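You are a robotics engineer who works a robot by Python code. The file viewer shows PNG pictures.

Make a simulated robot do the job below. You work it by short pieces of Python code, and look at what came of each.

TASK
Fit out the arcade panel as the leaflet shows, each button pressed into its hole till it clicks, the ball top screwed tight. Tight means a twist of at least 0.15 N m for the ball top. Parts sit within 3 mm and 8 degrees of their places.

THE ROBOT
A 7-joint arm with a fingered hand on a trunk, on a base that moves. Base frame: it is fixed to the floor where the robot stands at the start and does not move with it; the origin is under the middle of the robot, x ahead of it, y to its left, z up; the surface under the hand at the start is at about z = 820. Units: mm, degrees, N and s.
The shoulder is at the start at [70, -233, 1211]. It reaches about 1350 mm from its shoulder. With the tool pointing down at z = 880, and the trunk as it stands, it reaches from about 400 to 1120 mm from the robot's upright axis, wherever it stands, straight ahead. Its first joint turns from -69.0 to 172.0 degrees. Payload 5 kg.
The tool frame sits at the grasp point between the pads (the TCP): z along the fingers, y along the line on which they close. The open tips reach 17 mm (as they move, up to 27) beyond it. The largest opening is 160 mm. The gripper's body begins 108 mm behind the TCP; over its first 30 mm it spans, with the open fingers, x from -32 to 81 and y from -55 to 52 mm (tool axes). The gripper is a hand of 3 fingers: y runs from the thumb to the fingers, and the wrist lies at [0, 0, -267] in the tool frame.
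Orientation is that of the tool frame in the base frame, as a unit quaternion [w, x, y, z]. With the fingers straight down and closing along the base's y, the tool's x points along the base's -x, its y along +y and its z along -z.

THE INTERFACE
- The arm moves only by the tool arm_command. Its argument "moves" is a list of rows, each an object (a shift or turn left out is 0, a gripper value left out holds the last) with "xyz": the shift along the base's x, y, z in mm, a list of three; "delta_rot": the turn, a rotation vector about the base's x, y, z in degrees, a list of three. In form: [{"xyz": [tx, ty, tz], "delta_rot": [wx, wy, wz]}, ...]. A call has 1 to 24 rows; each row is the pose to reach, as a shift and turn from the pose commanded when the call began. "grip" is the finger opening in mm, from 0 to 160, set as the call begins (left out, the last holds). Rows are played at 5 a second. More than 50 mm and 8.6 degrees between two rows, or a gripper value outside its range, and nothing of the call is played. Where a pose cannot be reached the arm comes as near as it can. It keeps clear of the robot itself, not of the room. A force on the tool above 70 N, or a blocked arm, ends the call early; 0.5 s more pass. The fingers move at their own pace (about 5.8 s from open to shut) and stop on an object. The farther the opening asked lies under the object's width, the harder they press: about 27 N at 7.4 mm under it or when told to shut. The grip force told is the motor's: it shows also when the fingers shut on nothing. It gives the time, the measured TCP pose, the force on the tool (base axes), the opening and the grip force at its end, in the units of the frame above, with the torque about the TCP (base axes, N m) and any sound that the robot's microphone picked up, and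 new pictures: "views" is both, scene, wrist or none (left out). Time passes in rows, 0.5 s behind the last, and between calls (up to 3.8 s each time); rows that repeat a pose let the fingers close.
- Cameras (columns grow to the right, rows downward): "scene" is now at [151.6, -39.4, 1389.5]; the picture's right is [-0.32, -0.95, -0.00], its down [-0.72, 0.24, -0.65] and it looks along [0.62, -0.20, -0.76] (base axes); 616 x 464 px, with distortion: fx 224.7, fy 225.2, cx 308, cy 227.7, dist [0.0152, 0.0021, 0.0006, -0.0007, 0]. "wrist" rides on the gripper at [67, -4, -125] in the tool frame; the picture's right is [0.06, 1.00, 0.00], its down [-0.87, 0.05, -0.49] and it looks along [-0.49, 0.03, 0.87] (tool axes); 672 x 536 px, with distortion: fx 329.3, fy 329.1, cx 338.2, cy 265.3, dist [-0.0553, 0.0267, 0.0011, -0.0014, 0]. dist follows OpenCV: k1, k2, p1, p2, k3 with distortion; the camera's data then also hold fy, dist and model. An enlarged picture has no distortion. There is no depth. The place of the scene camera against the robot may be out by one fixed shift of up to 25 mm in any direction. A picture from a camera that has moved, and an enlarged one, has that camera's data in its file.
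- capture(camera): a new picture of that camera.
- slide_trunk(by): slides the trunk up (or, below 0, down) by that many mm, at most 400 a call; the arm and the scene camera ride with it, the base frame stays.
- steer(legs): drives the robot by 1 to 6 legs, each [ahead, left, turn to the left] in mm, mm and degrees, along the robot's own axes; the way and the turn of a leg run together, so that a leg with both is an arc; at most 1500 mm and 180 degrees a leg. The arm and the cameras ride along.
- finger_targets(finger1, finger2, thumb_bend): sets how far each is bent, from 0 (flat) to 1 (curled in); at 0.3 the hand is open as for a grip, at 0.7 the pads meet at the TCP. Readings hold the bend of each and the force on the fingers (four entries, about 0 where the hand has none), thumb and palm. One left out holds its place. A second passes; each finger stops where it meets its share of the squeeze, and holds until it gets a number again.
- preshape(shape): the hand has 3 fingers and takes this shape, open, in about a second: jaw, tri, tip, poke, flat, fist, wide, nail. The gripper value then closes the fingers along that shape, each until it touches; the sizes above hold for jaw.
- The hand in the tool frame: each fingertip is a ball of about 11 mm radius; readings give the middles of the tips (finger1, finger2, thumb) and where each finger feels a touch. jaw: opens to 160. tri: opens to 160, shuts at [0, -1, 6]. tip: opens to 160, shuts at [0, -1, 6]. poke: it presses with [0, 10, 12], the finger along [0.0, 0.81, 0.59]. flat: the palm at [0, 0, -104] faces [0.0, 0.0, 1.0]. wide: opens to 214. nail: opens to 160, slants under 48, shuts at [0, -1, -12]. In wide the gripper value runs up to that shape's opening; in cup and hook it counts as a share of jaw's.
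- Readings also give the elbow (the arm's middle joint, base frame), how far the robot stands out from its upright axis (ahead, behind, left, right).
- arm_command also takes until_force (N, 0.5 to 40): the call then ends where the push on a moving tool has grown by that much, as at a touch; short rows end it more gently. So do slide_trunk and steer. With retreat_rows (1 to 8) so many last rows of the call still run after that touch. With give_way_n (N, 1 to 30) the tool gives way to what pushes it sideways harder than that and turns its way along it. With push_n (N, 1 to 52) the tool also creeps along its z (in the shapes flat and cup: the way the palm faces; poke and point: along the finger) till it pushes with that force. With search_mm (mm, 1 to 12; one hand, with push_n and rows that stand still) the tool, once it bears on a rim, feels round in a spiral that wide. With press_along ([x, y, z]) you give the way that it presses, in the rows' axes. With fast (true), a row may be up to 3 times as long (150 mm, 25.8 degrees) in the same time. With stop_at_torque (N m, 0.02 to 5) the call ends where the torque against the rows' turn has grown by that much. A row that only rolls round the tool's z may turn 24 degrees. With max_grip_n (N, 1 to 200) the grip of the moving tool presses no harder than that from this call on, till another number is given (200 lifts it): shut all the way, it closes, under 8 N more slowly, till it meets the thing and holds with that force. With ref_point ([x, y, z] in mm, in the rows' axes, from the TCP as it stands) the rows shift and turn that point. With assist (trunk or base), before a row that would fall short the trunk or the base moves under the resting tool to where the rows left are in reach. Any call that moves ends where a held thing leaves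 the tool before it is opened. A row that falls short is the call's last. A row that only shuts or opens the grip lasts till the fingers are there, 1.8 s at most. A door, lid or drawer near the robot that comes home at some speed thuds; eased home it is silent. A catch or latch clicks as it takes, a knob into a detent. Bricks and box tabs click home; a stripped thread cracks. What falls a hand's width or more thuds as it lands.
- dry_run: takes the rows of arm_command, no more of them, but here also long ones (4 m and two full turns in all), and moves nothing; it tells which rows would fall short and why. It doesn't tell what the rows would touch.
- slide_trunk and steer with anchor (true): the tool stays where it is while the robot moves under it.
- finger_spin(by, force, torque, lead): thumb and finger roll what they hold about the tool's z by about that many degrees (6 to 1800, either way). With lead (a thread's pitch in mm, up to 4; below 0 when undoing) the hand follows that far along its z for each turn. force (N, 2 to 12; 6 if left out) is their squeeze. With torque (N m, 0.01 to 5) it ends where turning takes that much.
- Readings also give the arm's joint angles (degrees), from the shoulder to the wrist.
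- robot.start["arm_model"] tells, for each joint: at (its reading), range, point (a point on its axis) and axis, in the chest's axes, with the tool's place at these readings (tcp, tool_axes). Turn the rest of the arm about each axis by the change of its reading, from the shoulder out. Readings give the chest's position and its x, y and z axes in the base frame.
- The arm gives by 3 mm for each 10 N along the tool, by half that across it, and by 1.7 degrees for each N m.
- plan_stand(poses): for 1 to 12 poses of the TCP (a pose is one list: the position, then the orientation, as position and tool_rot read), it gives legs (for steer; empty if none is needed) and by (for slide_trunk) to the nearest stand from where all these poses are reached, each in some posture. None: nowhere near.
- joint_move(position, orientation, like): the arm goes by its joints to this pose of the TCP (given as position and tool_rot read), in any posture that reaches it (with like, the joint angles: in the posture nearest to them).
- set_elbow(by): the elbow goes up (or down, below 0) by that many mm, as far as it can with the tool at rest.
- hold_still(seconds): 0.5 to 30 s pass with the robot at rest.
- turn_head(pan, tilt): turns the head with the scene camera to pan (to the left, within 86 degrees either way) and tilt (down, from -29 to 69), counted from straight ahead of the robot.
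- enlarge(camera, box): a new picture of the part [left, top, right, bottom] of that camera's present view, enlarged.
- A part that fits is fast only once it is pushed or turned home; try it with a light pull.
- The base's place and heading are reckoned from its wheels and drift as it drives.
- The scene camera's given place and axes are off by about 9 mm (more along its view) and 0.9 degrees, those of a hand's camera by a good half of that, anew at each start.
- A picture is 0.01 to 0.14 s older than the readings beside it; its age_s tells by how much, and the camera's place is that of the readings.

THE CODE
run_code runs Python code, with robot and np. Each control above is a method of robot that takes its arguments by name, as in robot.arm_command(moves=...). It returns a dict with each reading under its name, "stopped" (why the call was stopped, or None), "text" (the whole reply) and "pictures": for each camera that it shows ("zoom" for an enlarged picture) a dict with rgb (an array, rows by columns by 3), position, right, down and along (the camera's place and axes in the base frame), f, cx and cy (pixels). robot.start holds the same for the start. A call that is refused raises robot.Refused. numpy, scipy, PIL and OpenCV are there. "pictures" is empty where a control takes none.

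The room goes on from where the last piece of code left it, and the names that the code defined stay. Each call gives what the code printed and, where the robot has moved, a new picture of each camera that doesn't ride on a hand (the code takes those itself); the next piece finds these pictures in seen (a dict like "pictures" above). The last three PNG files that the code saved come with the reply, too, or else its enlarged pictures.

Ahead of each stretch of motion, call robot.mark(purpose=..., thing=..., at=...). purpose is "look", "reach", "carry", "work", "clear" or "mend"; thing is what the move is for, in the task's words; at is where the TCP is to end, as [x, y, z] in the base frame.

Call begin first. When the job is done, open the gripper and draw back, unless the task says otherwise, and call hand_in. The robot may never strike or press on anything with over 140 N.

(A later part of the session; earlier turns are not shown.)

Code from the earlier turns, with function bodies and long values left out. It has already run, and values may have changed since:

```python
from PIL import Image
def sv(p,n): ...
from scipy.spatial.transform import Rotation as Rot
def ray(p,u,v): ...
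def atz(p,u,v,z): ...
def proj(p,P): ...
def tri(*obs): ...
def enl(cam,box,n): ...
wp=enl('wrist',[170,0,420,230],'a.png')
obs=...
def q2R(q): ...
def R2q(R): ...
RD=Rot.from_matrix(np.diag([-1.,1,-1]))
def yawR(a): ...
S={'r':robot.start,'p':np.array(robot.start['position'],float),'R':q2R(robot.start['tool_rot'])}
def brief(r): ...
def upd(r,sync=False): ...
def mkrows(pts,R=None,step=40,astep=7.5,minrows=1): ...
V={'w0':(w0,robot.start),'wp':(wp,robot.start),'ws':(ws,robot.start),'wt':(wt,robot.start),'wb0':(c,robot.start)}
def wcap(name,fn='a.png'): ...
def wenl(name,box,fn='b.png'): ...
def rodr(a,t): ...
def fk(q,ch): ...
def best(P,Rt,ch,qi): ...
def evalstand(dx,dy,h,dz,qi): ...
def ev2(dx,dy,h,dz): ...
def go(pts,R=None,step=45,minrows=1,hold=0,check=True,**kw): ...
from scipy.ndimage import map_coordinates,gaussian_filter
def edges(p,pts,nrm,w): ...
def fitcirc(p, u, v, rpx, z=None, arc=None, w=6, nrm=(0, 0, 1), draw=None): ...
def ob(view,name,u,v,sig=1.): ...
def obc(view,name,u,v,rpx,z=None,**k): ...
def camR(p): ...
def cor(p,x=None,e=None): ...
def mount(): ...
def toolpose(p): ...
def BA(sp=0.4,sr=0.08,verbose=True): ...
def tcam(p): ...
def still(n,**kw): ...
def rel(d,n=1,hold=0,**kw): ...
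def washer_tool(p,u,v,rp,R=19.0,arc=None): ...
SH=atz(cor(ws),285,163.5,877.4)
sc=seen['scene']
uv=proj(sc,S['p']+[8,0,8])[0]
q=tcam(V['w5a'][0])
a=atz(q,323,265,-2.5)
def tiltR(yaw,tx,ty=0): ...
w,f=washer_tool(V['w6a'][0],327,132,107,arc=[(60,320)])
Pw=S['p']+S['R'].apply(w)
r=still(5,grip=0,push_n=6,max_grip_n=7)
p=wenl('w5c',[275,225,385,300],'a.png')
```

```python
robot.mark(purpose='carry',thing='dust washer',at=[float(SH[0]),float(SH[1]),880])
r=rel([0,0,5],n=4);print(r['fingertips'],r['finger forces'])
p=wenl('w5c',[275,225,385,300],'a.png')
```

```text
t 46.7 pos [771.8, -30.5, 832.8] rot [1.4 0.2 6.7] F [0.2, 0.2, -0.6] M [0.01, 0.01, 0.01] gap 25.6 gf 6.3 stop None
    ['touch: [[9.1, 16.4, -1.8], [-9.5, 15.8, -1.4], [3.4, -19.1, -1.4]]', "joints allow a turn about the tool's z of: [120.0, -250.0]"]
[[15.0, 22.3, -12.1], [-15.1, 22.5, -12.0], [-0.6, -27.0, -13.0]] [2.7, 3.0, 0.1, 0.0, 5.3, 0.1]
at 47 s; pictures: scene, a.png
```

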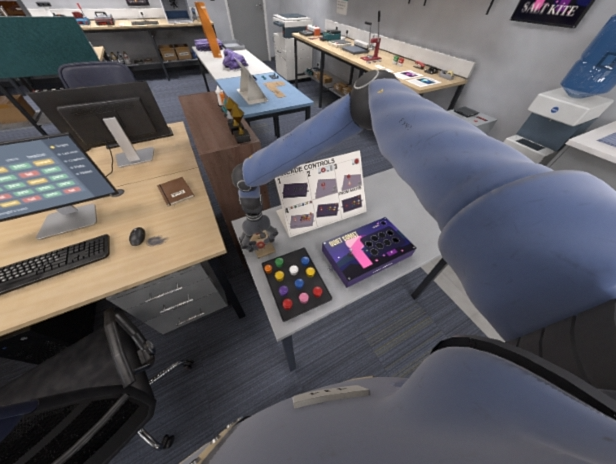

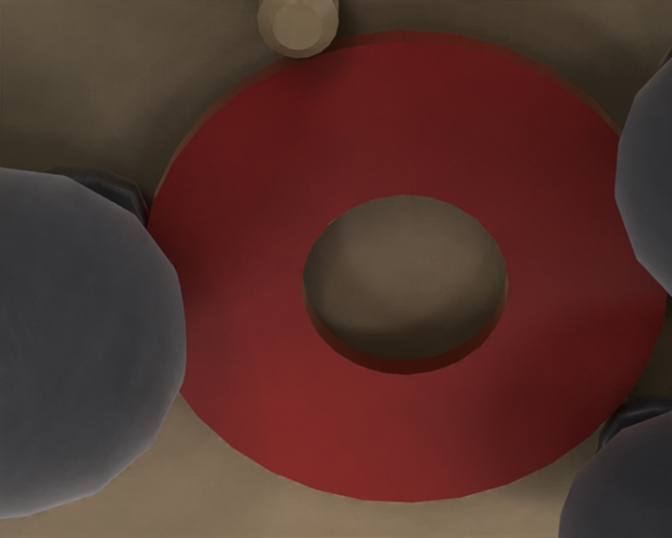

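```python
print(washer_tool(p,405,285,102,R=7.4,arc=[(0,360)]))
r=go([S['p']+[0,0,14]],minrows=4);print(r['fingertips'],r['finger forces'])
p=wenl('w5d',[275,225,385,300],'c.png');w,f=washer_tool(p,405,285,102,R=7.4);print(w,f)
if not r['stopped'] and abs(f[1]-283)<4:
    r=go([[755,-62,885],[660,-215,935],[SH[0],SH[1],942]],tiltR(6.8,1.0),minrows=18);print(r['finger forces'],r['joint angles'])
    p=wcap('w7','a.png')
    p=wenl('w7a',[280,170,400,300],'b.png')
```

```text
(array([-0.6, -0.1, -2.2]), (np.float64(404.56), np.float64(286.59), np.float64(7.53), 0.25))
t 47.8 pos [772.5, -30.4, 845.8] rot [1.4 0.2 6.7] F [-0.6, -0.2, -0.1] M [0.0, -0.01, 0.0] gap 25.6 gf 7.4 stop None
    ['touch: [[8.6, 16.6, -2.3], [-9.0, 16.1, -1.6], [3.3, -18.8, -1.8]]', "joints allow a turn about the tool's z of: [120.0, -250.0]"]
[[15.0, 22.3, -12.1], [-15.1, 22.5, -12.0], [-0.6, -27.0, -13.0]] [2.6, 2.9, 0.0, 0.0, 5.3, 0.1]
[-0.6  0.  -2.2] (np.float64(404.59), np.float64(286.57), np.float64(7.53), 0.22)
t 51.9 pos [574.8, -359.2, 938.6] rot [1.1 0.1 6.9] F [-0.1, 0.3, 1.0] M [-0.01, -0.01, -0.01] gap 25.6 gf 7.4 stop None
    ['touch: [[9.3, 15.9, -1.9], [-8.8, 15.5, -2.1], [2.4, -19.0, -2.4]]', "joints allow a turn about the tool's z of: [120.0, -220.0]"]
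[2.8, 3.0, 0.0, 0.1, 5.3, 0.0] [97.9, 58.8, -123.1, 122.2, -64.6, -9.7, 53.1]
at 52 s; pictures: scene, c.png, a.png, b.png
```

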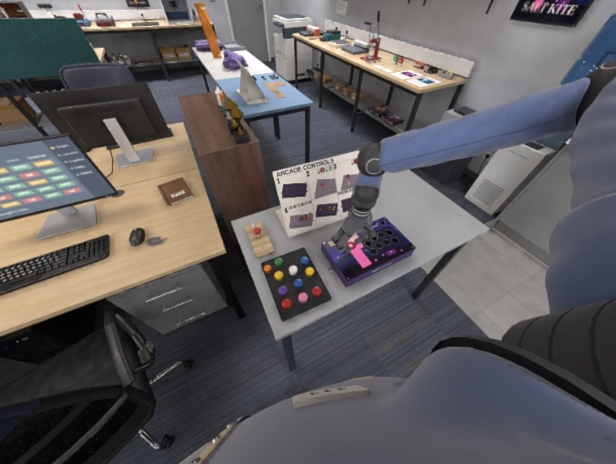

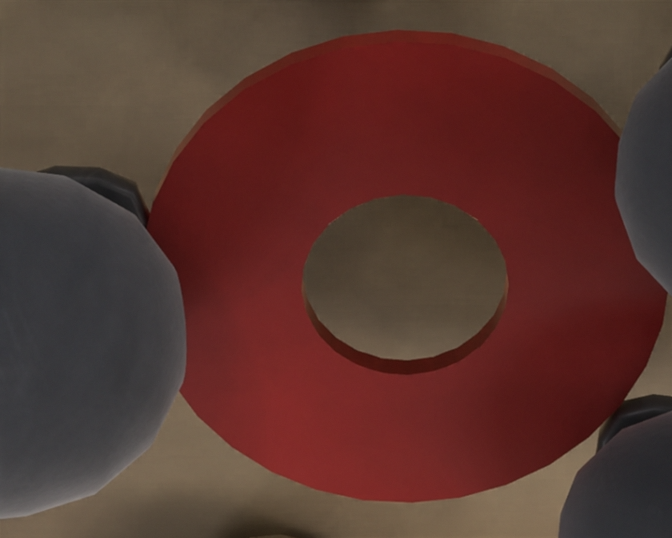

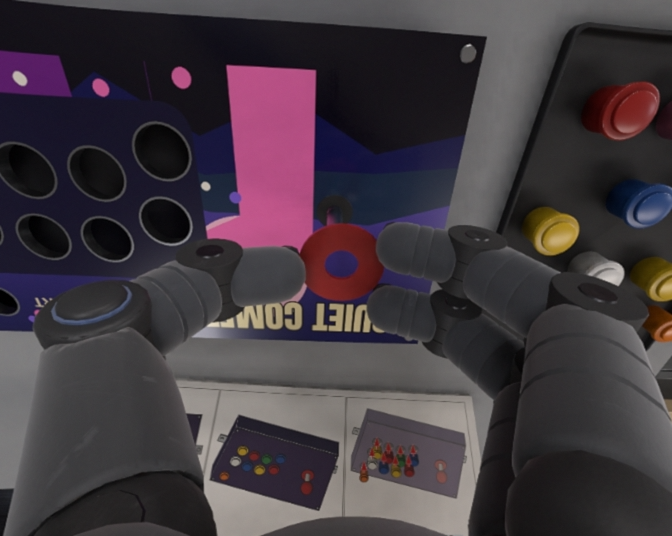

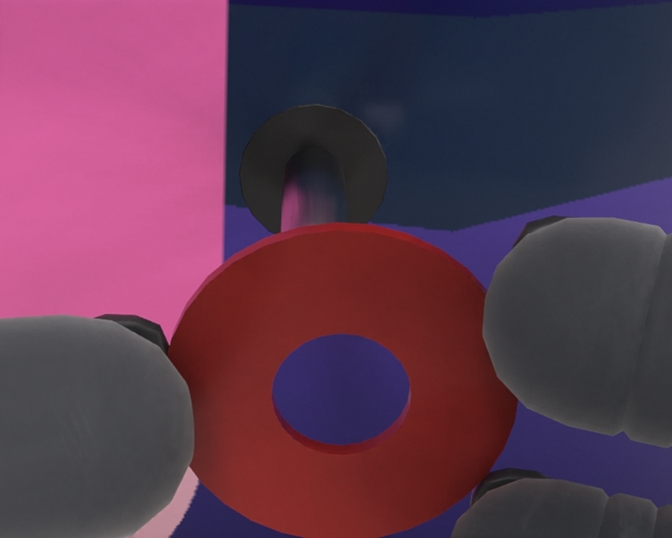

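```python
MODE={'m':'edge'}
def edges(p,pts,nrm,w):
    im=gaussian_filter(p['rgb'].astype(float),(0.8,0.8,0));t=np.arange(-w,w+.01,.25);out=[];st=[]
    for q,n in zip(pts,nrm):
        xy=q+t[:,None]*n
        pr=np.stack([map_coordinates(im[...,c],[xy[:,1],xy[:,0]],order=1,mode='nearest') for c in range(3)],1)
        if MODE['m']=='ridge': g=gaussian_filter(pr[:,1],4)
        else: g=np.linalg.norm(np.gradient(gaussian_filter(pr,(2,0)),axis=0),axis=1)
        i=g.argmax();out.append(xy[i]);st.append(g[i])
    return np.array(out),np.array(st)
def fit3(p,P,R,mode='edge',w=None,arc=None,draw=None,uv=None):
    q=cor(p);P=np.array(P,float)
    if uv is not None: P=atz(q,uv[0],uv[1],P[2])
    u,v=proj(q,P)[0];rp=R/np.linalg.norm(atz(q,u+1,v,P[2])-P);rp*=R/np.linalg.norm(atz(q,u+rp,v,P[2])-P)
    MODE['m']=mode
    f=fitcirc(q,u,v,rp,P[2],arc=arc,w=w or max(4,rp*2.0/R))
    rp2=rp*f[2]/R
    f=fitcirc(q,f[0],f[1],rp2,P[2],arc=arc,w=3,draw=draw);MODE['m']='edge'
    return f,atz(q,f[0],f[1],P[2])
ZP=877.4
H={k:atz(cor(wp),*obs[k][1][1:],ZP) for k in ['start','T1','T2','T3','T4','B1','B2','B3','B4']}
D={'d1':atz(cor(wp),574,232.5,ZP),'d2':atz(cor(wp),565.5,71.5,ZP),'d3':atz(cor(wp),458.5,99.5,ZP),'d4':atz(cor(wp),360.5,101.5,ZP),'d5':atz(cor(wp),242.5,68.5,ZP)}
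DR={'d1':2.7,'d2':5,'d3':4.2,'d4':3.1,'d5':4.2}
def addf(view,name,P,R,mode='edge',add=True,**k):
    f,C=fit3(V[view][0],P,R,mode,**k);print(view,name,C,'R',f[2],'res',f[3])
    if add and f[3]<0.7: ob(view,name,f[0],f[1])
    return C
for k in H: addf('wp',k,H[k],12.7 if k=='start' else 15.7,'ridge')
for k in D: addf('wp',k,D[k],DR[k])
addf('ws','shaft',SH,11,arc=[(30,330)])
def look(view,P,half,fn='t.png'):
    u,v=proj(cor(V[view.split('_')[0]][0]),P)[0]
    return wenl(view,[max(0,u-half),max(0,v-half*.8),min(672,u+half),min(536,v+half*.8)],fn)
for k in ['T1','T2','T3','B1','B2']:
    look('w7_'+k,H[k],56);addf('w7_'+k,k,H[k],15.7,'ridge')
for k in ['d1','d2','d3','d4']:
    look('w7_'+k,D[k],56);addf('w7_'+k,k,D[k],DR[k])
addf('w7a','shaft',SH,11,arc=[(135,400)],uv=(314,175))
PTS=BA(0.7,0.12)
wenl('w7_b',[520,70,672,300],'a.png');print(toolpose(V['w7'][0])[0],S['p'])
```

```text
wp start [ 681.6 -583.1  877.4] R 12.63 res 0.01
wp T1 [ 598.6 -462.5  877.4] R 15.59 res 0.0
wp T2 [ 617.9 -500.2  877.4] R 15.58 res 0.01
wp T3 [ 623.3 -539.8  877.4] R 15.58 res 0.01
wp T4 [ 622.7 -580.1  877.4] R 15.57 res 0.01
wp B1 [ 556.2 -462.2  877.4] R 15.61 res 0.01
wp B2 [ 575.5 -500.   877.4] R 15.56 res 0.01
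wp B3 [ 580.9 -539.5  877.4] R 15.58 res 0.0
wp B4 [ 580.4 -579.8  877.4] R 15.58 res 0.0
wp d1 [ 571.5 -438.1  877.4] R 2.63 res 0.02
wp d2 [ 516.7 -450.5  877.4] R 4.82 res 0.01
wp d3 [ 528.7 -491.1  877.4] R 4.04 res 0.02
wp d4 [ 532.1 -529.6  877.4] R 3.09 res 0.01
wp d5 [ 525.  -575.4  877.4] R 4.01 res 0.01
ws shaft [ 573.7 -360.8  877.4] R 10.97 res 0.23
w7_T1 T1 [ 600.6 -463.4  877.4] R 15.56 res 0.66
w7_T2 T2 [ 619.6 -500.9  877.4] R 15.53 res 0.68
w7_T3 T3 [ 624.9 -540.3  877.4] R 15.52 res 1.18
w7_B1 B1 [ 558.4 -463.2  877.4] R 15.58 res 1.08
w7_B2 B2 [ 577.4 -500.8  877.4] R 15.69 res 1.04
w7_d1 d1 [ 573.4 -439.2  877.4] R 2.58 res 0.55
w7_d2 d2 [ 518.8 -451.6  877.4] R 4.78 res 0.49
w7_d3 d3 [ 530.6 -492.2  877.4] R 4.0 res 0.55
w7_d4 d4 [ 534.  -530.6  877.4] R 3.06 res 0.71
w7a shaft [ 575.8 -362.3  877.4] R 10.96 res 0.48
cal [-1.39, -1.97, -4.61, -0.29, 0.2, -0.6] sd [0.63, 0.62, 1.63, 0.19, 0.18, 0.17] cost 7.4 36
   washer [772.3 -31.4 833.3] [1.3 0.8 2.2]
   peg [752.3 -41.2 838.2] [1.2 0.8 2.2]
   stand [818.  -33.1 846.5] [1.3 0.9 1.8]
   ball [845.5 -31.4 845.7] [1.3 0.9 1.8]
   sleeve [886.4 -24.7 863.6] [1.6 0.9 1.9]
   green [656.2 -85.6 849.3] [1.2 1.1 5.3]
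   orange [639.6 -36.1 848.5] [1.3 1.4 4.6]
   scrFL [ 662.4 -286.2  877.3] [1.2 1.1 1.9]
   T1 [ 599.8 -463.2  878.5] [1.4 0.9 2.3]
   T2 [ 619.  -500.8  878.2] [1.5 1.  2.3]
   d1 [ 572.6 -439.1  878.7] [1.3 0.9 2.4]
   d2 [ 518.2 -451.5  878.6] [1.3 1.  2.4]
   d3 [ 530.1 -491.9  878.5] [1.3 1.  2.3]
   shaft [ 574.6 -362.7  879.5] [1.2 1.  2.6]
bad []
pose err [[0.14, 0.58, -0.22, 0.04, 0.02, -0.02], [-0.09, 0.29, -0.09, 0.07, 0.02, 0.05], [0.31, 0.02, -0.35, -0.04, -0.04, 0.02], [0.25, -0.11, 0.22, -0.01, -0.04, 0.02], [0.02, -0.78, 0.26, -0.03, -0.03, -0.01], [-0.68, -0.05, 0.17, -0.0, 0.06, -0.04]]
[ 575.4 -359.9  939.5] [ 573.6 -360.5  942. ]
at 52 s; pictures: t.png, a.png
```

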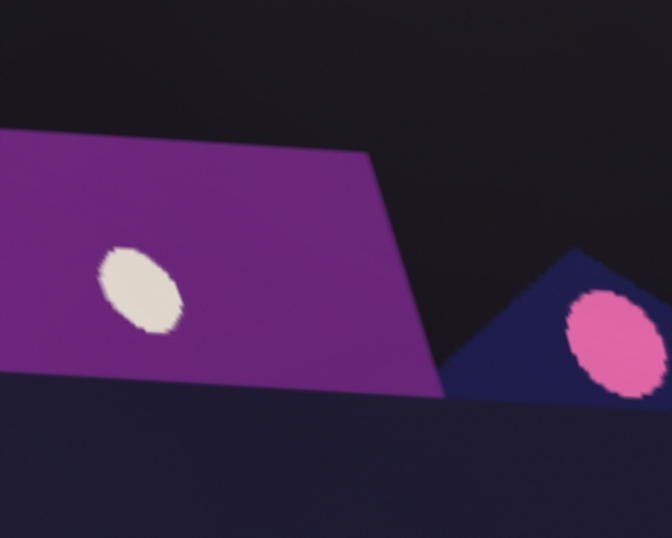

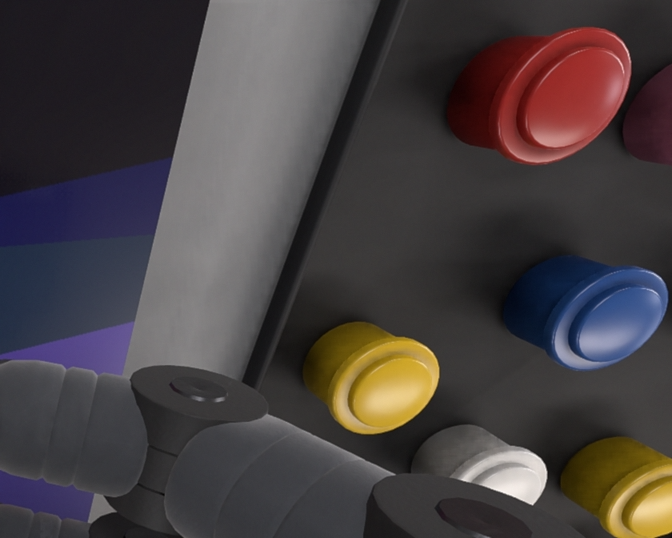

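```python
def sync(p,wc=0.0):
    m=(np.array(S['r']['position'])+toolpose(p)[0])/2;S['p']=wc*S['p']+(1-wc)*m;return S['p']
def intool(p,P):
    t,R=toolpose(p);return R.inv().apply(np.array(P)-t)
ZP=878.2
p=V['w7a'][0];sync(p)
C=addf('w7a','shaft',[574.6,-362.3,ZP],11,arc=[(135,400)],uv=(314,175),add=False)
t,R=toolpose(p);d=C-(t+R.apply([-0.6,0,-2.2]));print(d)
r=go([S['p']+[d[0],d[1],-18]],minrows=4)
p=wcap('w8','a.png');p=wenl('w8a',[280,190,400,310],'b.png');print(toolpose(p)[0])
```

```text
w7a shaft [ 575.9 -362.5  878.2] R 10.92 res 0.46
[ -0.1  -2.6 -63.5]
t 53.1 pos [574.1, -363.7, 919.8] rot [1.  0.2 6.8] F [0.7, -0.3, 1.0] M [-0.01, 0.0, -0.02] gap 25.6 gf 7.3 stop None
    ['touch: [[9.4, 16.6, -1.8], [-9.0, 15.8, -1.4], [2.5, -19.7, -1.6]]', "joints allow a turn about the tool's z of: [120.0, -220.0]"]
[ 575.1 -362.9  920.3]
at 53 s; pictures: scene, a.png, b.png
```

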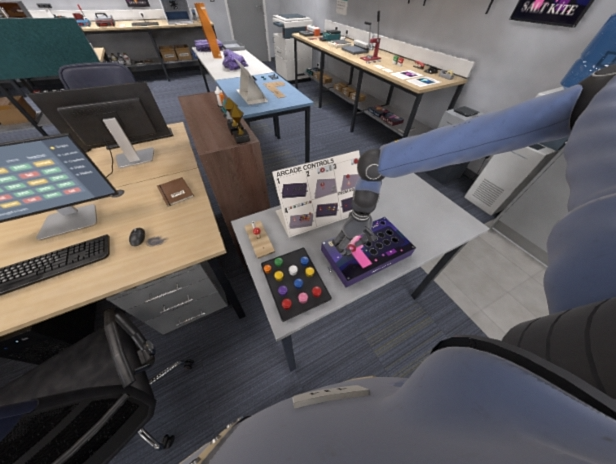

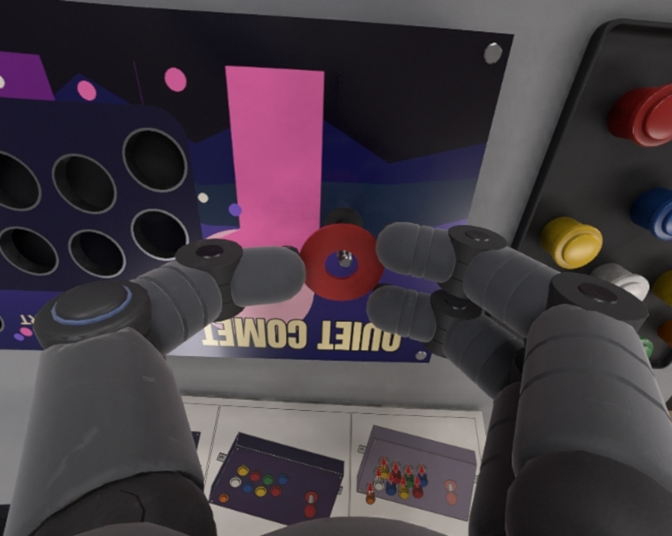

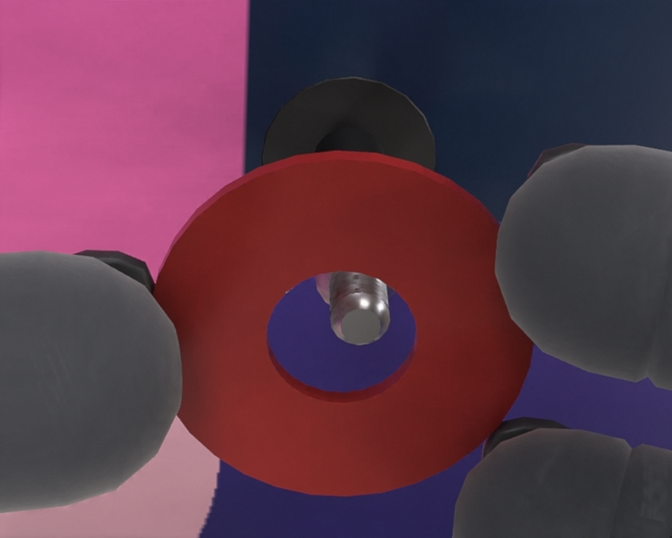

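```python
ob('ws','shtop',342.5,174);ob('w8a','shtop',361,326,1.5)
addf('w8a','shaft',[574.6,-362.3,ZP],11,arc=[(185,360)],uv=(349,157))
for k in ['T1','T2','T3','B1','B2']:
    look('w8_'+k,H[k],75);f,C=fit3(V['w8_'+k][0],np.r_[H[k][:2]+[1.5,-1],ZP],15.6,'ridge');print(k,C,f[2:]);ob('w8_'+k,k,f[0],f[1])
for k in ['T3','B1','B2']:
    f,C=fit3(V['w7_'+k][0],np.r_[H[k][:2]+[1.5,-1],ZP],15.6,'ridge');ob('w7_'+k,k,f[0],f[1])
for k in ['d1','d2','d3']:
    look('w8_'+k,D[k],75);addf('w8_'+k,k,np.r_[D[k][:2]+[1.5,-1],ZP],DR[k])
look('w8_s',PTS['scrFL'],56,'a.png')
PTS=BA(0.7,0.12)
q=tcam(V['w8a'][0]);print([atz(q,361,326,z) for z in (-2,0,2)], washer_tool(V['w8a'][0],341,336,74,R=7.4))
```

```text
w8a shaft [ 575.9 -360.9  878.2] R 11.07 res 0.68
T1 [ 600.3 -461.4  878.2] (np.float64(15.48), 0.72)
T2 [ 619.3 -498.9  878.2] (np.float64(15.44), 0.39)
T3 [ 624.8 -538.   878.2] (np.float64(15.45), 0.74)
B1 [ 558.3 -461.2  878.2] (np.float64(15.46), 0.84)
B2 [ 577.3 -498.5  878.2] (np.float64(15.52), 0.96)
w8_d1 d1 [ 573.3 -437.4  878.2] R 2.57 res 0.46
w8_d2 d2 [ 519.  -449.6  878.2] R 4.74 res 0.43
w8_d3 d3 [ 529.9 -492.6  878.2] R 4.28 res 0.83
cal [-1.53, -2.11, -4.66, -0.3, 0.24, -0.63] sd [0.63, 0.61, 1.63, 0.19, 0.18, 0.16] cost 11.2 52
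   washer [772.  -31.5 834.1] [1.2 0.8 2.1]
   peg [752.  -41.2 839. ] [1.1 0.8 2.1]
   stand [817.7 -33.1 846.9] [1.3 0.8 1.8]
   ball [845.1 -31.4 846.1] [1.3 0.9 1.8]
   sleeve [886.  -24.7 863.9] [1.6 0.9 1.8]
   green [656.  -85.7 849.5] [1.2 1.1 5.3]
   orange [639.4 -36.2 848.6] [1.3 1.4 4.6]
   scrFL [ 662.4 -285.9  877.8] [1.1 1.  1.8]
   T1 [ 600.1 -462.8  877.7] [1.3 0.8 2. ]
   T2 [ 619.4 -500.5  877.5] [1.4 0.9 2. ]
   T3 [ 624.8 -540.   877.4] [1.5 1.  2.1]
   B1 [ 557.9 -462.6  877.8] [1.2 0.9 2. ]
   B2 [ 577.1 -500.3  877.5] [1.3 0.9 2. ]
   d1 [ 572.8 -438.6  877.9] [1.2 0.8 2. ]
   d2 [ 518.4 -451.1  877.8] [1.2 0.9 2.1]
   d3 [ 530.3 -491.6  877.6] [1.2 1.  2. ]
   shaft [ 574.8 -362.1  879.1] [1.2 0.9 2.2]
   shtop [ 574.6 -362.   921. ] [1.1 0.8 1.9]
bad []
pose err [[0.16, 0.6, -0.15, 0.04, 0.01, -0.03], [-0.11, 0.27, -0.12, 0.06, 0.03, 0.05], [0.55, 0.25, -0.4, -0.02, -0.06, 0.01], [0.27, -0.1, 0.23, -0.01, -0.05, 0.02], [0.16, -0.75, 0.33, -0.03, -0.04, -0.01], [-0.62, 0.45, -0.11, 0.04, 0.02, -0.06], [-0.44, -0.86, 0.22, -0.07, 0.07, 0.02]]
[array([ 0.5,  1.8, -2. ]), array([-0.6,  1.9,  0. ]), array([-1.7,  2. ,  2. ])] (array([-0.8, -0.1, -2.4]), (np.float64(341.27), np.float64(338.2), np.float64(7.54), 0.24))
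at 53 s; pictures: t.png, a.png
```

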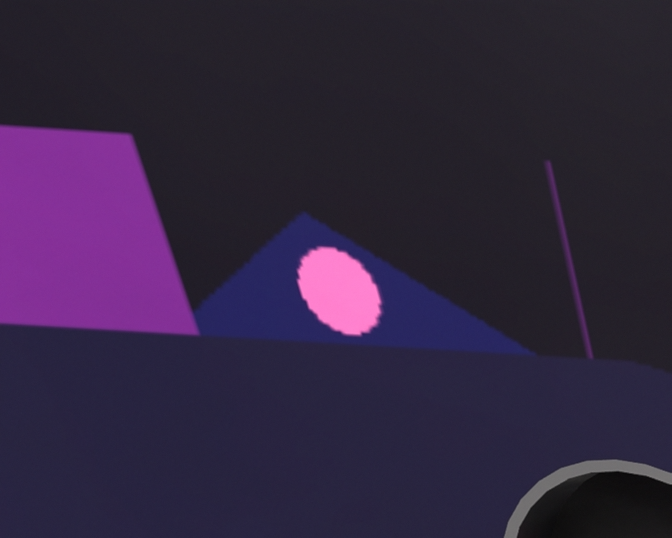

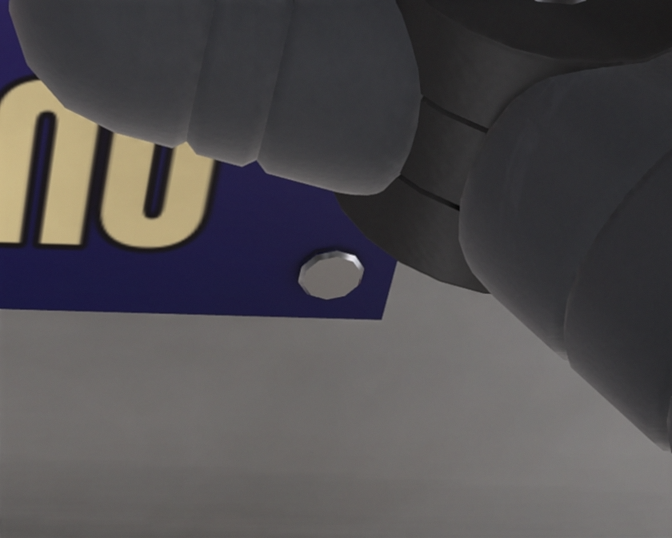

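```python
P0=S['p'].copy()
r=go([P0+[-0.2,1.7,-7],P0+[-0.2,1.8,-39]],minrows=6)
r=rel([0,0,-8],n=5,until_force=2.5);print(r['finger forces'])
p=wenl('w9a',[280,190,400,330],'b.png');print(toolpose(p)[0])
```

```text
t 54.8 pos [573.0, -361.9, 881.7] rot [1.  0.1 6.8] F [0.3, 0.9, -0.5] M [-0.03, 0.01, 0.03] gap 25.6 gf 7.0 stop None
    ['touch: [[8.6, 16.0, -1.3], [-9.3, 15.9, -2.0], [3.3, -19.4, -1.5]]', "joints allow a turn about the tool's z of: [120.0, -220.0]"]
t 56.4 pos [573.7, -360.1, 877.6] rot [1.  0.2 6.8] F [0.3, -0.8, -0.7] M [0.02, 0.0, -0.03] gap 25.6 gf 6.9 stop stopped in row 5: the force on the tool changed by as much as was asked; the commanded pose now lies on the row's line, as far along as the tool got
    ['touch: [[9.5, 15.6, -1.3], [-8.9, 15.9, -1.1], [3.8, -18.7, -2.0]]', "joints allow a turn about the tool's z of: [120.0, -220.0]", "stopped in row 5: the force on the tool changed by as much as was asked; the commanded pose now lies on the row's line, as far along as the tool got"]
[2.7, 3.2, 0.1, 0.0, 5.2, 0.0]
[ 573.4 -361.7  876.7]
at 56 s; pictures: scene, b.png
```

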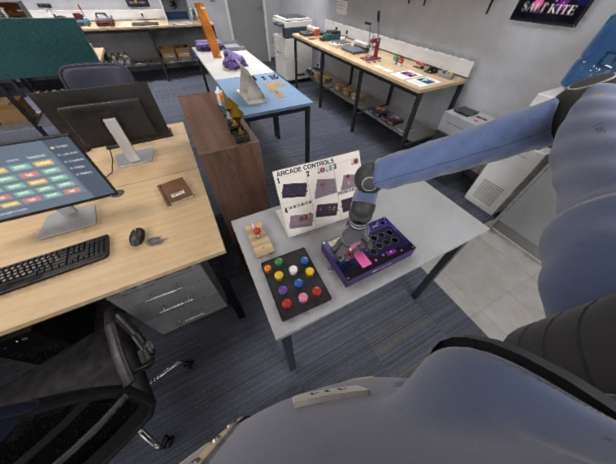

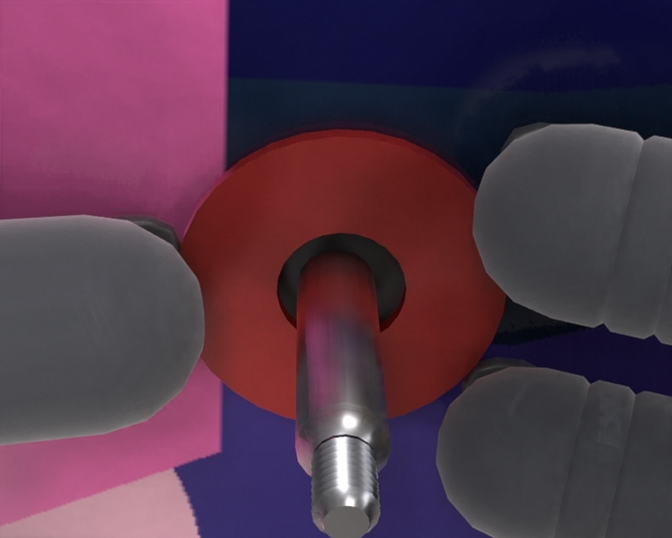

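```python
p=wenl('w9b',[285,230,397,345],'b.png');q=tcam(p)
uv=proj(q,[-0.7,0,-2.3])[0];print(uv)
im=p['rgb'].copy()
f=fitcirc(q,uv[0],uv[1],77,-2.3,arc=[(135,400)],draw=im);print('hole',atz(q,f[0],f[1],-2.3),f)
q0_=tcam(V['w9a'][0]);b=atz(q0_,337,285.5,-0.3);uv=proj(q,b)[0]
f=fitcirc(q,uv[0],uv[1],46,-0.3,arc=[(180,360)],draw=im,w=4);b=atz(q,f[0],f[1],-0.3);print('base',b,f)
up=toolpose(p)[1].inv().apply([0,0,1.])
for h in (31,32,33,34,41,42,43): print(h,proj(q0_,b+up*h))
for (u,v,rp,h,arc) in [(342.5,446,47,32,[(120,185),(-5,45)]),(346,510,34,42,[(0,50),(130,180)])]:
    z=(b+up*h)[2];f=fitcirc(q0_,u,v,rp,z,arc=arc,w=3);print(atz(q0_,f[0],f[1],z),f,b+up*h)
Image.fromarray(im).save('b.png')
```

```text
[339.  165.1]
hole [-0.8 -0.1 -2.3] (np.float64(337.54), np.float64(165.52), np.float64(7.38), 0.22)
base [-1.  -0.7 -0.3] (np.float64(331.46), np.float64(156.59), np.float64(4.43), 0.25)
31 [[343.5 443.6]]
32 [[343.8 450. ]]
33 [[344.1 456.6]]
34 [[344.4 463.2]]
41 [[346.7 512.3]]
42 [[347.1 519.8]]
43 [[347.4 527.3]]
[ -0.8  -0.2 -32.3] (np.float64(342.31), np.float64(448.38), np.float64(4.45), 0.36) [ -0.9  -0.  -32.3]
[ -0.1  -0.1 -42.3] (np.float64(345.31), np.float64(511.77), np.float64(2.98), 0.19) [ -0.9   0.1 -42.3]
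at 56 s; pictures: b.png
```

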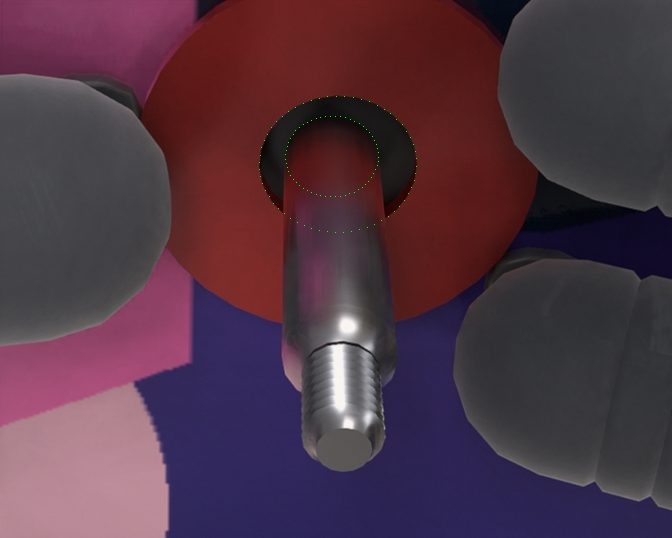

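```python
r=rel([0.3,-0.6,0],n=1)
def washer_off():
    p=wenl('w9b',[285,230,397,345],'b.png');q=tcam(p)
    f=fitcirc(q,337.5,165.5,77,-2.3,arc=[(135,400)],w=8);a=atz(q,f[0],f[1],-2.3)
    f=fitcirc(q,335,156.5,46,-0.3,arc=[(180,360)],w=7);b=atz(q,f[0],f[1],-0.3);print(a,b,f)
washer_off()
robot.mark(purpose='clear',thing='dust washer',at=[574,-362,945])
r=still(1,grip=36,max_grip_n=20)
washer_off()
```

```text
t 57.0 pos [574.5, -362.6, 877.1] rot [1.  0.1 6.8] F [-0.2, 0.7, 0.7] M [-0.03, 0.01, -0.05] gap 25.6 gf 6.9 stop None
    ['touch: [[9.2, 16.0, -2.1], [-9.2, 15.7, -1.6], [2.7, -21.4, -1.7]]', "joints allow a turn about the tool's z of: [120.0, -220.0]"]
[-0.7 -0.  -2.3] [-1.1  0.  -0.3] (np.float64(337.81), np.float64(158.81), np.float64(4.43), 0.22)
t 58.2 pos [574.9, -362.4, 876.9] rot [1.  0.1 6.8] F [-0.4, -0.3, 0.8] M [0.01, -0.01, -0.05] gap 34.7 gf 0.1 stop None
    ['mean force: [-0.26, -0.1, 1.17]', "joints allow a turn about the tool's z of: [120.0, -220.0]"]
[-0.6  0.2 -2.3] [-0.8 -0.1 -0.3] (np.float64(336.79), np.float64(156.61), np.float64(4.44), 0.23)
at 58 s; pictures: scene, b.png
```

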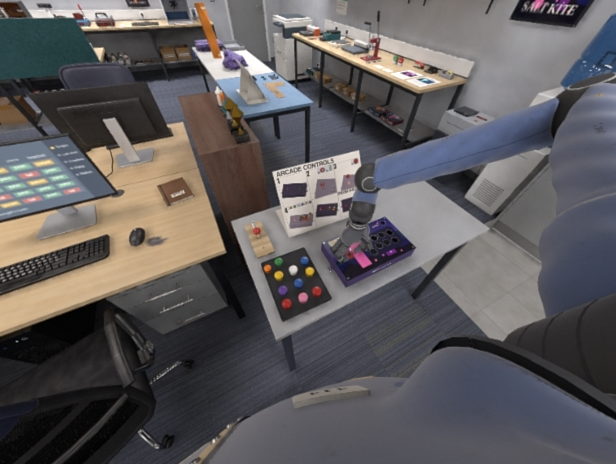

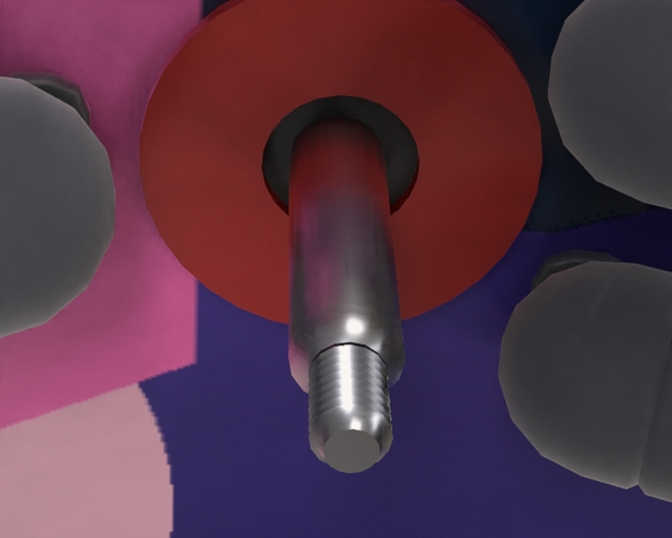

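```python
sync(V['w9b'][0],0.3)
SL=PTS['sleeve'];Rs=tiltR(-3,-0.2,-0.1);G=SL-Rs.apply([0,2.9,0]);G[2]=846
robot.mark(purpose='reach',thing='shaft sleeve',at=[float(x) for x in G])
P0=S['p'].copy()
r=go([P0+[0,0,35],P0+[8,8,65],[740,-170,950],[G[0]-8,G[1]-6,905],[G[0],G[1],878]],Rs,minrows=17,grip=30)
p=wcap('w10','a.png');p=wenl('w10a',[280,190,400,310],'b.png');print(toolpose(p)[0],r['joint angles'],r['fingertips'])
```

```text
t 62.0 pos [885.0, -29.1, 876.4] rot [ 0.  0. -3.] F [-0.1, -0.4, 0.9] M [-0.04, 0.02, 0.05] gap 28.9 gf 0.1 stop None
    ["joints allow a turn about the tool's z of: [120.0, -250.0]"]
[884.5 -29.1 877.5] [87.6, 12.4, -115.8, 69.9, -64.3, 6.1, 62.4] [[15.4, 26.4, -12.0], [-15.0, 25.0, -12.3], [0.1, -28.0, -13.4]]
at 62 s; pictures: scene, a.png, b.png
```

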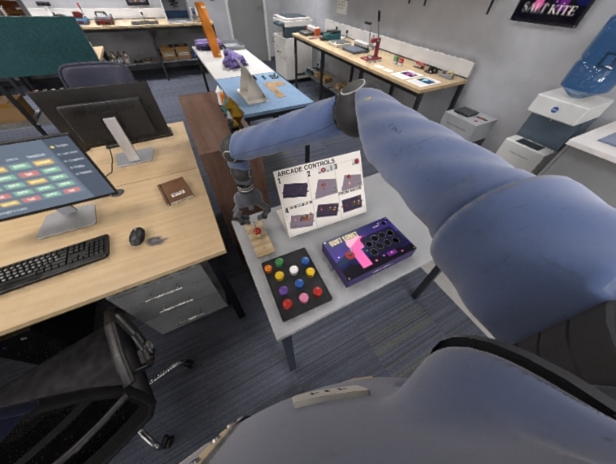

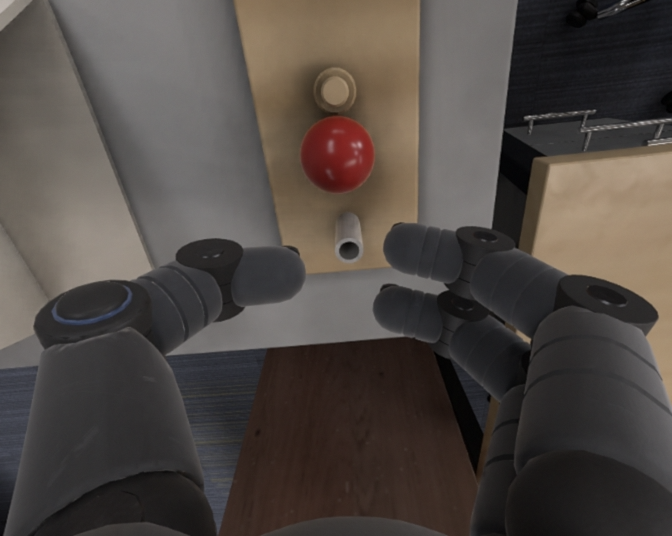

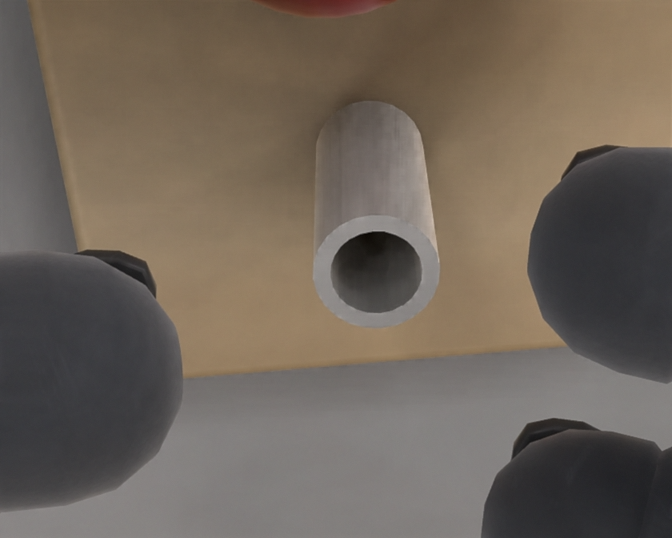

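```python
f=obc('w10a','sleeve',376.5,272,45,863,w=4)
wenl('w10b',[265,60,410,200],'c.png');addf('w10b','stand',PTS['stand'],5.7,w=6)
uv=proj(cor(V['w10b'][0]),PTS['ball'])[0];obc('w10b','ball',uv[0],uv[1],135,w=14)
PTS=BA(0.7,0.12)
p=V['w10a'][0];q=tcam(p);zt_=877-PTS['sleeve'][2]
for z in (zt_,):
    for rp in (45,63):
        f=fitcirc(q,376.5,272,rp,z,w=4);print(atz(q,f[0],f[1],z),f)
for L in (31,32,33):
    z=zt_+L;f=fitcirc(q,369,151,53,z,arc=[(180,360)],w=4);print(L,atz(q,f[0],f[1],z),f)
for i,(u,v,rp,arc) in enumerate([(640,262,112,[(100,220),(260,275)]),(585,535,104,[(180,225),(270,290)]),(55,380,128,[(-35,100)])]):
    f=fitcirc(q,u,v,rp,None,arc=arc);P=atz(q,f[0],f[1],[-12.3,-12.3,-13.2][i]);print(P,np.linalg.norm(P-q['position'])*f[2]/1000)
```

```text
w10a sleeve [375.68, 272.41, 4.84, 0.13]
w10b stand [817.6 -33.4 846.9] R 5.52 res 0.67
w10b ball [334.72, 371.3, 108.11, 0.49]
cal [-1.42, -1.97, -4.71, -0.3, 0.21, -0.62] sd [0.6, 0.6, 1.6, 0.18, 0.16, 0.16] cost 12.9 55
   washer [772.1 -31.7 834.2] [1.1 0.7 2. ]
   peg [752.1 -41.3 839.1] [1.1 0.7 2. ]
   stand [817.7 -33.2 847.1] [1.1 0.7 1.7]
   ball [845.2 -31.7 846.2] [1.1 0.7 1.7]
   sleeve [885.9 -25.1 864.2] [1.3 0.7 1.8]
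   green [656.1 -85.8 849.7] [1.2 1.1 5.2]
   orange [639.5 -36.3 848.8] [1.2 1.4 4.5]
   scrFL [ 662.5 -286.   877.9] [1.1 1.  1.8]
   T1 [ 600.1 -462.8  877.9] [1.2 0.8 2. ]
   T2 [ 619.3 -500.4  877.7] [1.3 0.9 2. ]
   T3 [ 624.8 -539.9  877.6] [1.4 1.  2. ]
   B1 [ 557.9 -462.6  877.9] [1.2 0.9 2. ]
   B2 [ 577.1 -500.2  877.7] [1.2 0.9 2. ]
   d1 [ 572.8 -438.6  878.1] [1.2 0.8 2. ]
   d2 [ 518.4 -451.   878. ] [1.1 0.9 2. ]
   d3 [ 530.3 -491.5  877.8] [1.2 0.9 2. ]
   shaft [ 574.9 -362.1  879.2] [1.1 0.8 2.1]
   shtop [ 574.6 -362.   921.2] [1.1 0.8 1.9]
bad []
pose err [[0.18, 0.49, -0.16, 0.04, 0.01, -0.08], [-0.1, 0.25, -0.14, 0.06, 0.03, 0.04], [0.51, 0.27, -0.4, -0.02, -0.05, 0.02], [0.27, -0.13, 0.22, -0.01, -0.05, 0.02], [0.14, -0.87, 0.37, -0.03, -0.05, -0.06], [-0.63, 0.45, -0.11, 0.04, 0.02, -0.06], [-0.45, -0.87, 0.22, -0.07, 0.07, 0.02], [0.04, 0.21, 0.01, -0.0, -0.0, 0.11]]
[-1.   3.8 12.8] (np.float64(375.86), np.float64(272.45), np.float64(4.91), 0.02)
[-1.   3.8 12.8] (np.float64(375.92), np.float64(272.34), np.float64(6.82), 0.25)
31 [ 0.1  3.6 43.8] (np.float64(369.01), np.float64(151.24), np.float64(6.72), 0.07)
32 [-0.3  3.7 44.8] (np.float64(369.01), np.float64(151.24), np.float64(6.76), 0.07)
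33 [-0.7  3.7 45.8] (np.float64(369.01), np.float64(151.24), np.float64(6.8), 0.07)
[ 14.8  25.  -12.3] 9.848405784269127
[-15.1  24.9 -12.3] 10.139492932145432
[ -0.2 -26.8 -13.2] 12.054319347731882
at 62 s; pictures: c.png
```

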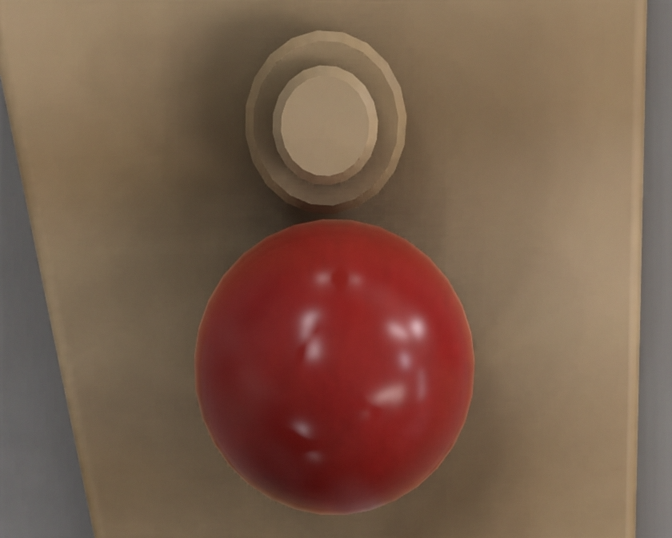

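```python
sync(V['w10'][0],0.0)
r=go([S['p']+[0.9,0,-31]],minrows=4,grip=16)
p=wenl('w11a',[285,205,405,325],'b.png');print(toolpose(p)[0],r['fingertips'])
wcap('w11','a.png')
```

```text
t 63.3 pos [885.4, -26.8, 845.6] rot [ 0.  -0.1 -3. ] F [0.5, -0.2, 0.0] M [0.02, -0.01, -0.01] gap 17.0 gf 0.0 stop None
    ["joints allow a turn about the tool's z of: [120.0, -250.0]"]
[886.  -27.7 846. ] [[15.2, 18.3, -12.1], [-15.3, 18.5, -12.9], [-0.2, -19.5, -12.9]]
at 63 s; pictures: scene, b.png, a.png
```

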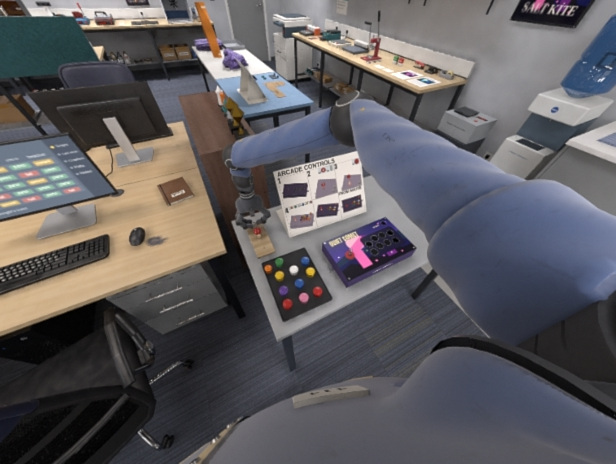

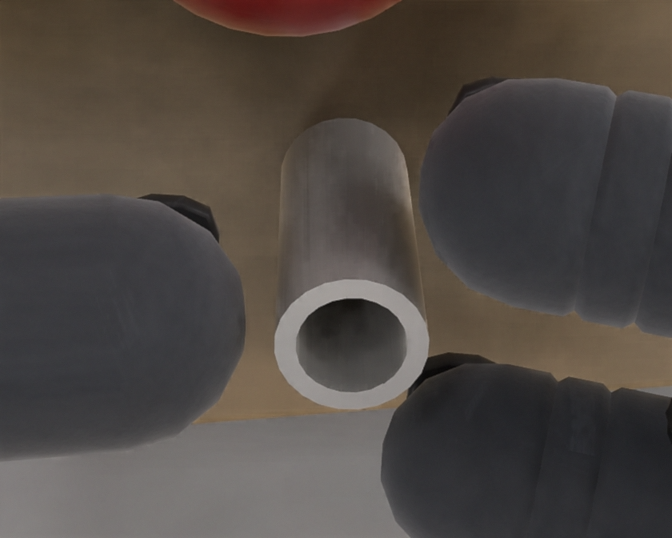

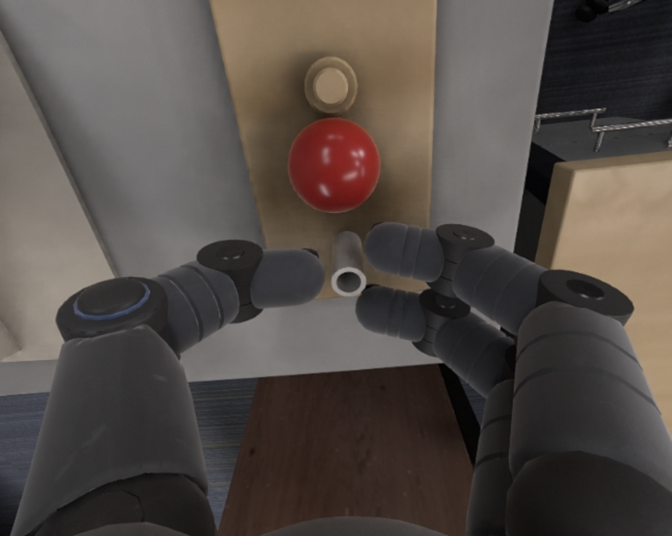

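```python
def circ_tool(p,u,v,rp,R,arc=None,w=5,nrm=(0,0,1)):
    q=tcam(p);f=fitcirc(q,u,v,rp,0,arc=arc,w=w,nrm=nrm);o=q['position'];C=atz(q,f[0],f[1],0);return o+(C-o)*R/f[2],[float(x) for x in f]
p=V['w11a'][0];q=tcam(p)
top,f=circ_tool(p,352,345,55,4.9);print(top,f);ob('w11a','sleeve',f[0],f[1]);top=atz(q,f[0],f[1],-18.3);print(top)
b,f=circ_tool(p,343,176,62,6.8,arc=[(180,360)]);print(b,f,atz(q,f[0],f[1],15.2))
d=S['R'].apply([top[0]+0.15,top[1]-4.8,0]);d[2]=0;print(d)
r=rel(d,n=1)
r=still(3,grip=0,max_grip_n=6);print(r['fingertips'],r['finger forces'])
p=wenl('w12a',[285,205,405,325],'b.png')
```

```text
[  1.1   2.5 -18.7] [351.09, 345.76, 5.74, 0.23]
[  0.9   2.5 -18.3]
[ 1.7  2.4 14.2] [343.57, 175.81, 6.12, 0.05] [ 1.2  2.5 15.2]
[-1.1 -2.2  0. ]
t 63.8 pos [885.3, -29.4, 846.2] rot [ 0.  -0.2 -2.9] F [0.9, -0.5, 0.1] M [-0.03, -0.01, 0.0] gap 16.4 gf 0.0 stop None
    ["joints allow a turn about the tool's z of: [120.0, -250.0]"]
t 65.7 pos [885.5, -29.2, 846.1] rot [ 0.  -0.2 -2.9] F [0.1, -0.7, 1.7] M [0.0, 0.0, 0.0] gap 0.2 gf 3.8 stop None
    ['mean force: [-0.01, 0.11, 0.02]', 'touch: [[6.3, 6.9, -12.3], [-5.6, 6.0, -11.8], [0.7, -1.8, -13.1]]', "joints allow a turn about the tool's z of: [120.0, -250.0]"]
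[[15.0, 9.9, -12.1], [-13.9, 7.1, -12.8], [-0.1, -10.8, -14.3]] [3.3, 1.4, 0.0, 0.1, 3.7, 0.0]
at 66 s; pictures: scene, b.png
```

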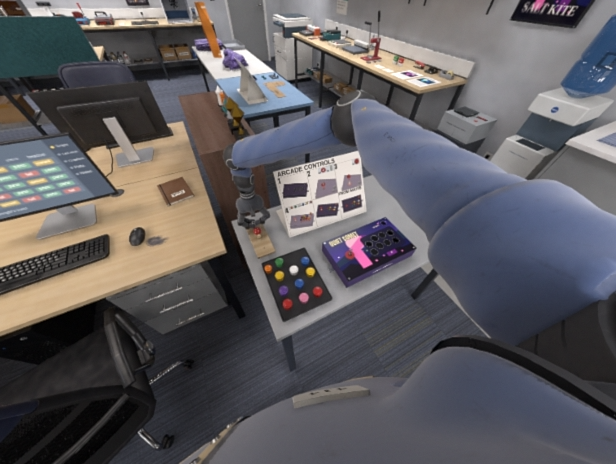

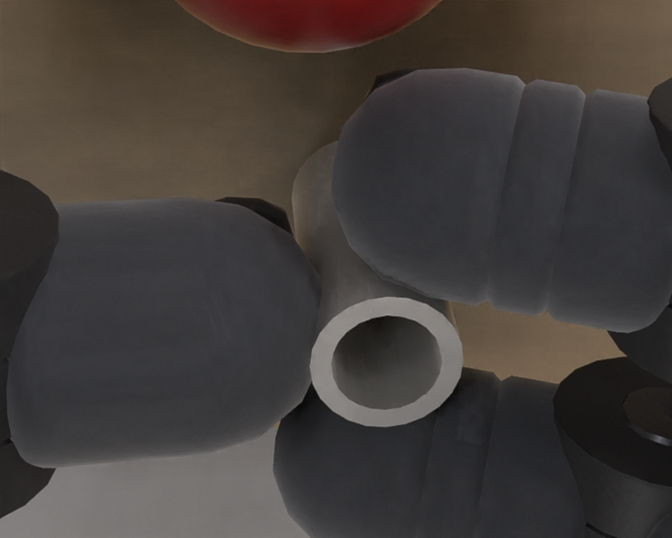

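```python
SH=np.array([574.6,-362.0,877.7])
robot.mark(purpose='carry',thing='shaft sleeve',at=[574.6,-366,893])
P0=S['p'].copy()
r=go([P0+[0,0,14]],minrows=3);print(r['fingertips'],r['finger forces'])
p=wenl('w13a',[285,205,405,325],'b.png')
```

```text
t 67.2 pos [884.7, -29.9, 860.2] rot [-0.3 -0.1 -2.9] F [0.1, -0.1, -0.5] M [-0.03, -0.02, 0.0] gap 0.2 gf 4.3 stop None
    ['touch: [[7.0, 6.3, -12.6], [-6.2, 6.0, -11.8], [0.8, -0.4, -12.9]]', "joints allow a turn about the tool's z of: [120.0, -250.0]"]
[[15.0, 9.9, -12.1], [-15.5, 7.1, -11.7], [0.6, -11.3, -13.6]] [3.1, 1.4, 0.0, 0.1, 3.2, 0.1]
at 67 s; pictures: scene, b.png
```

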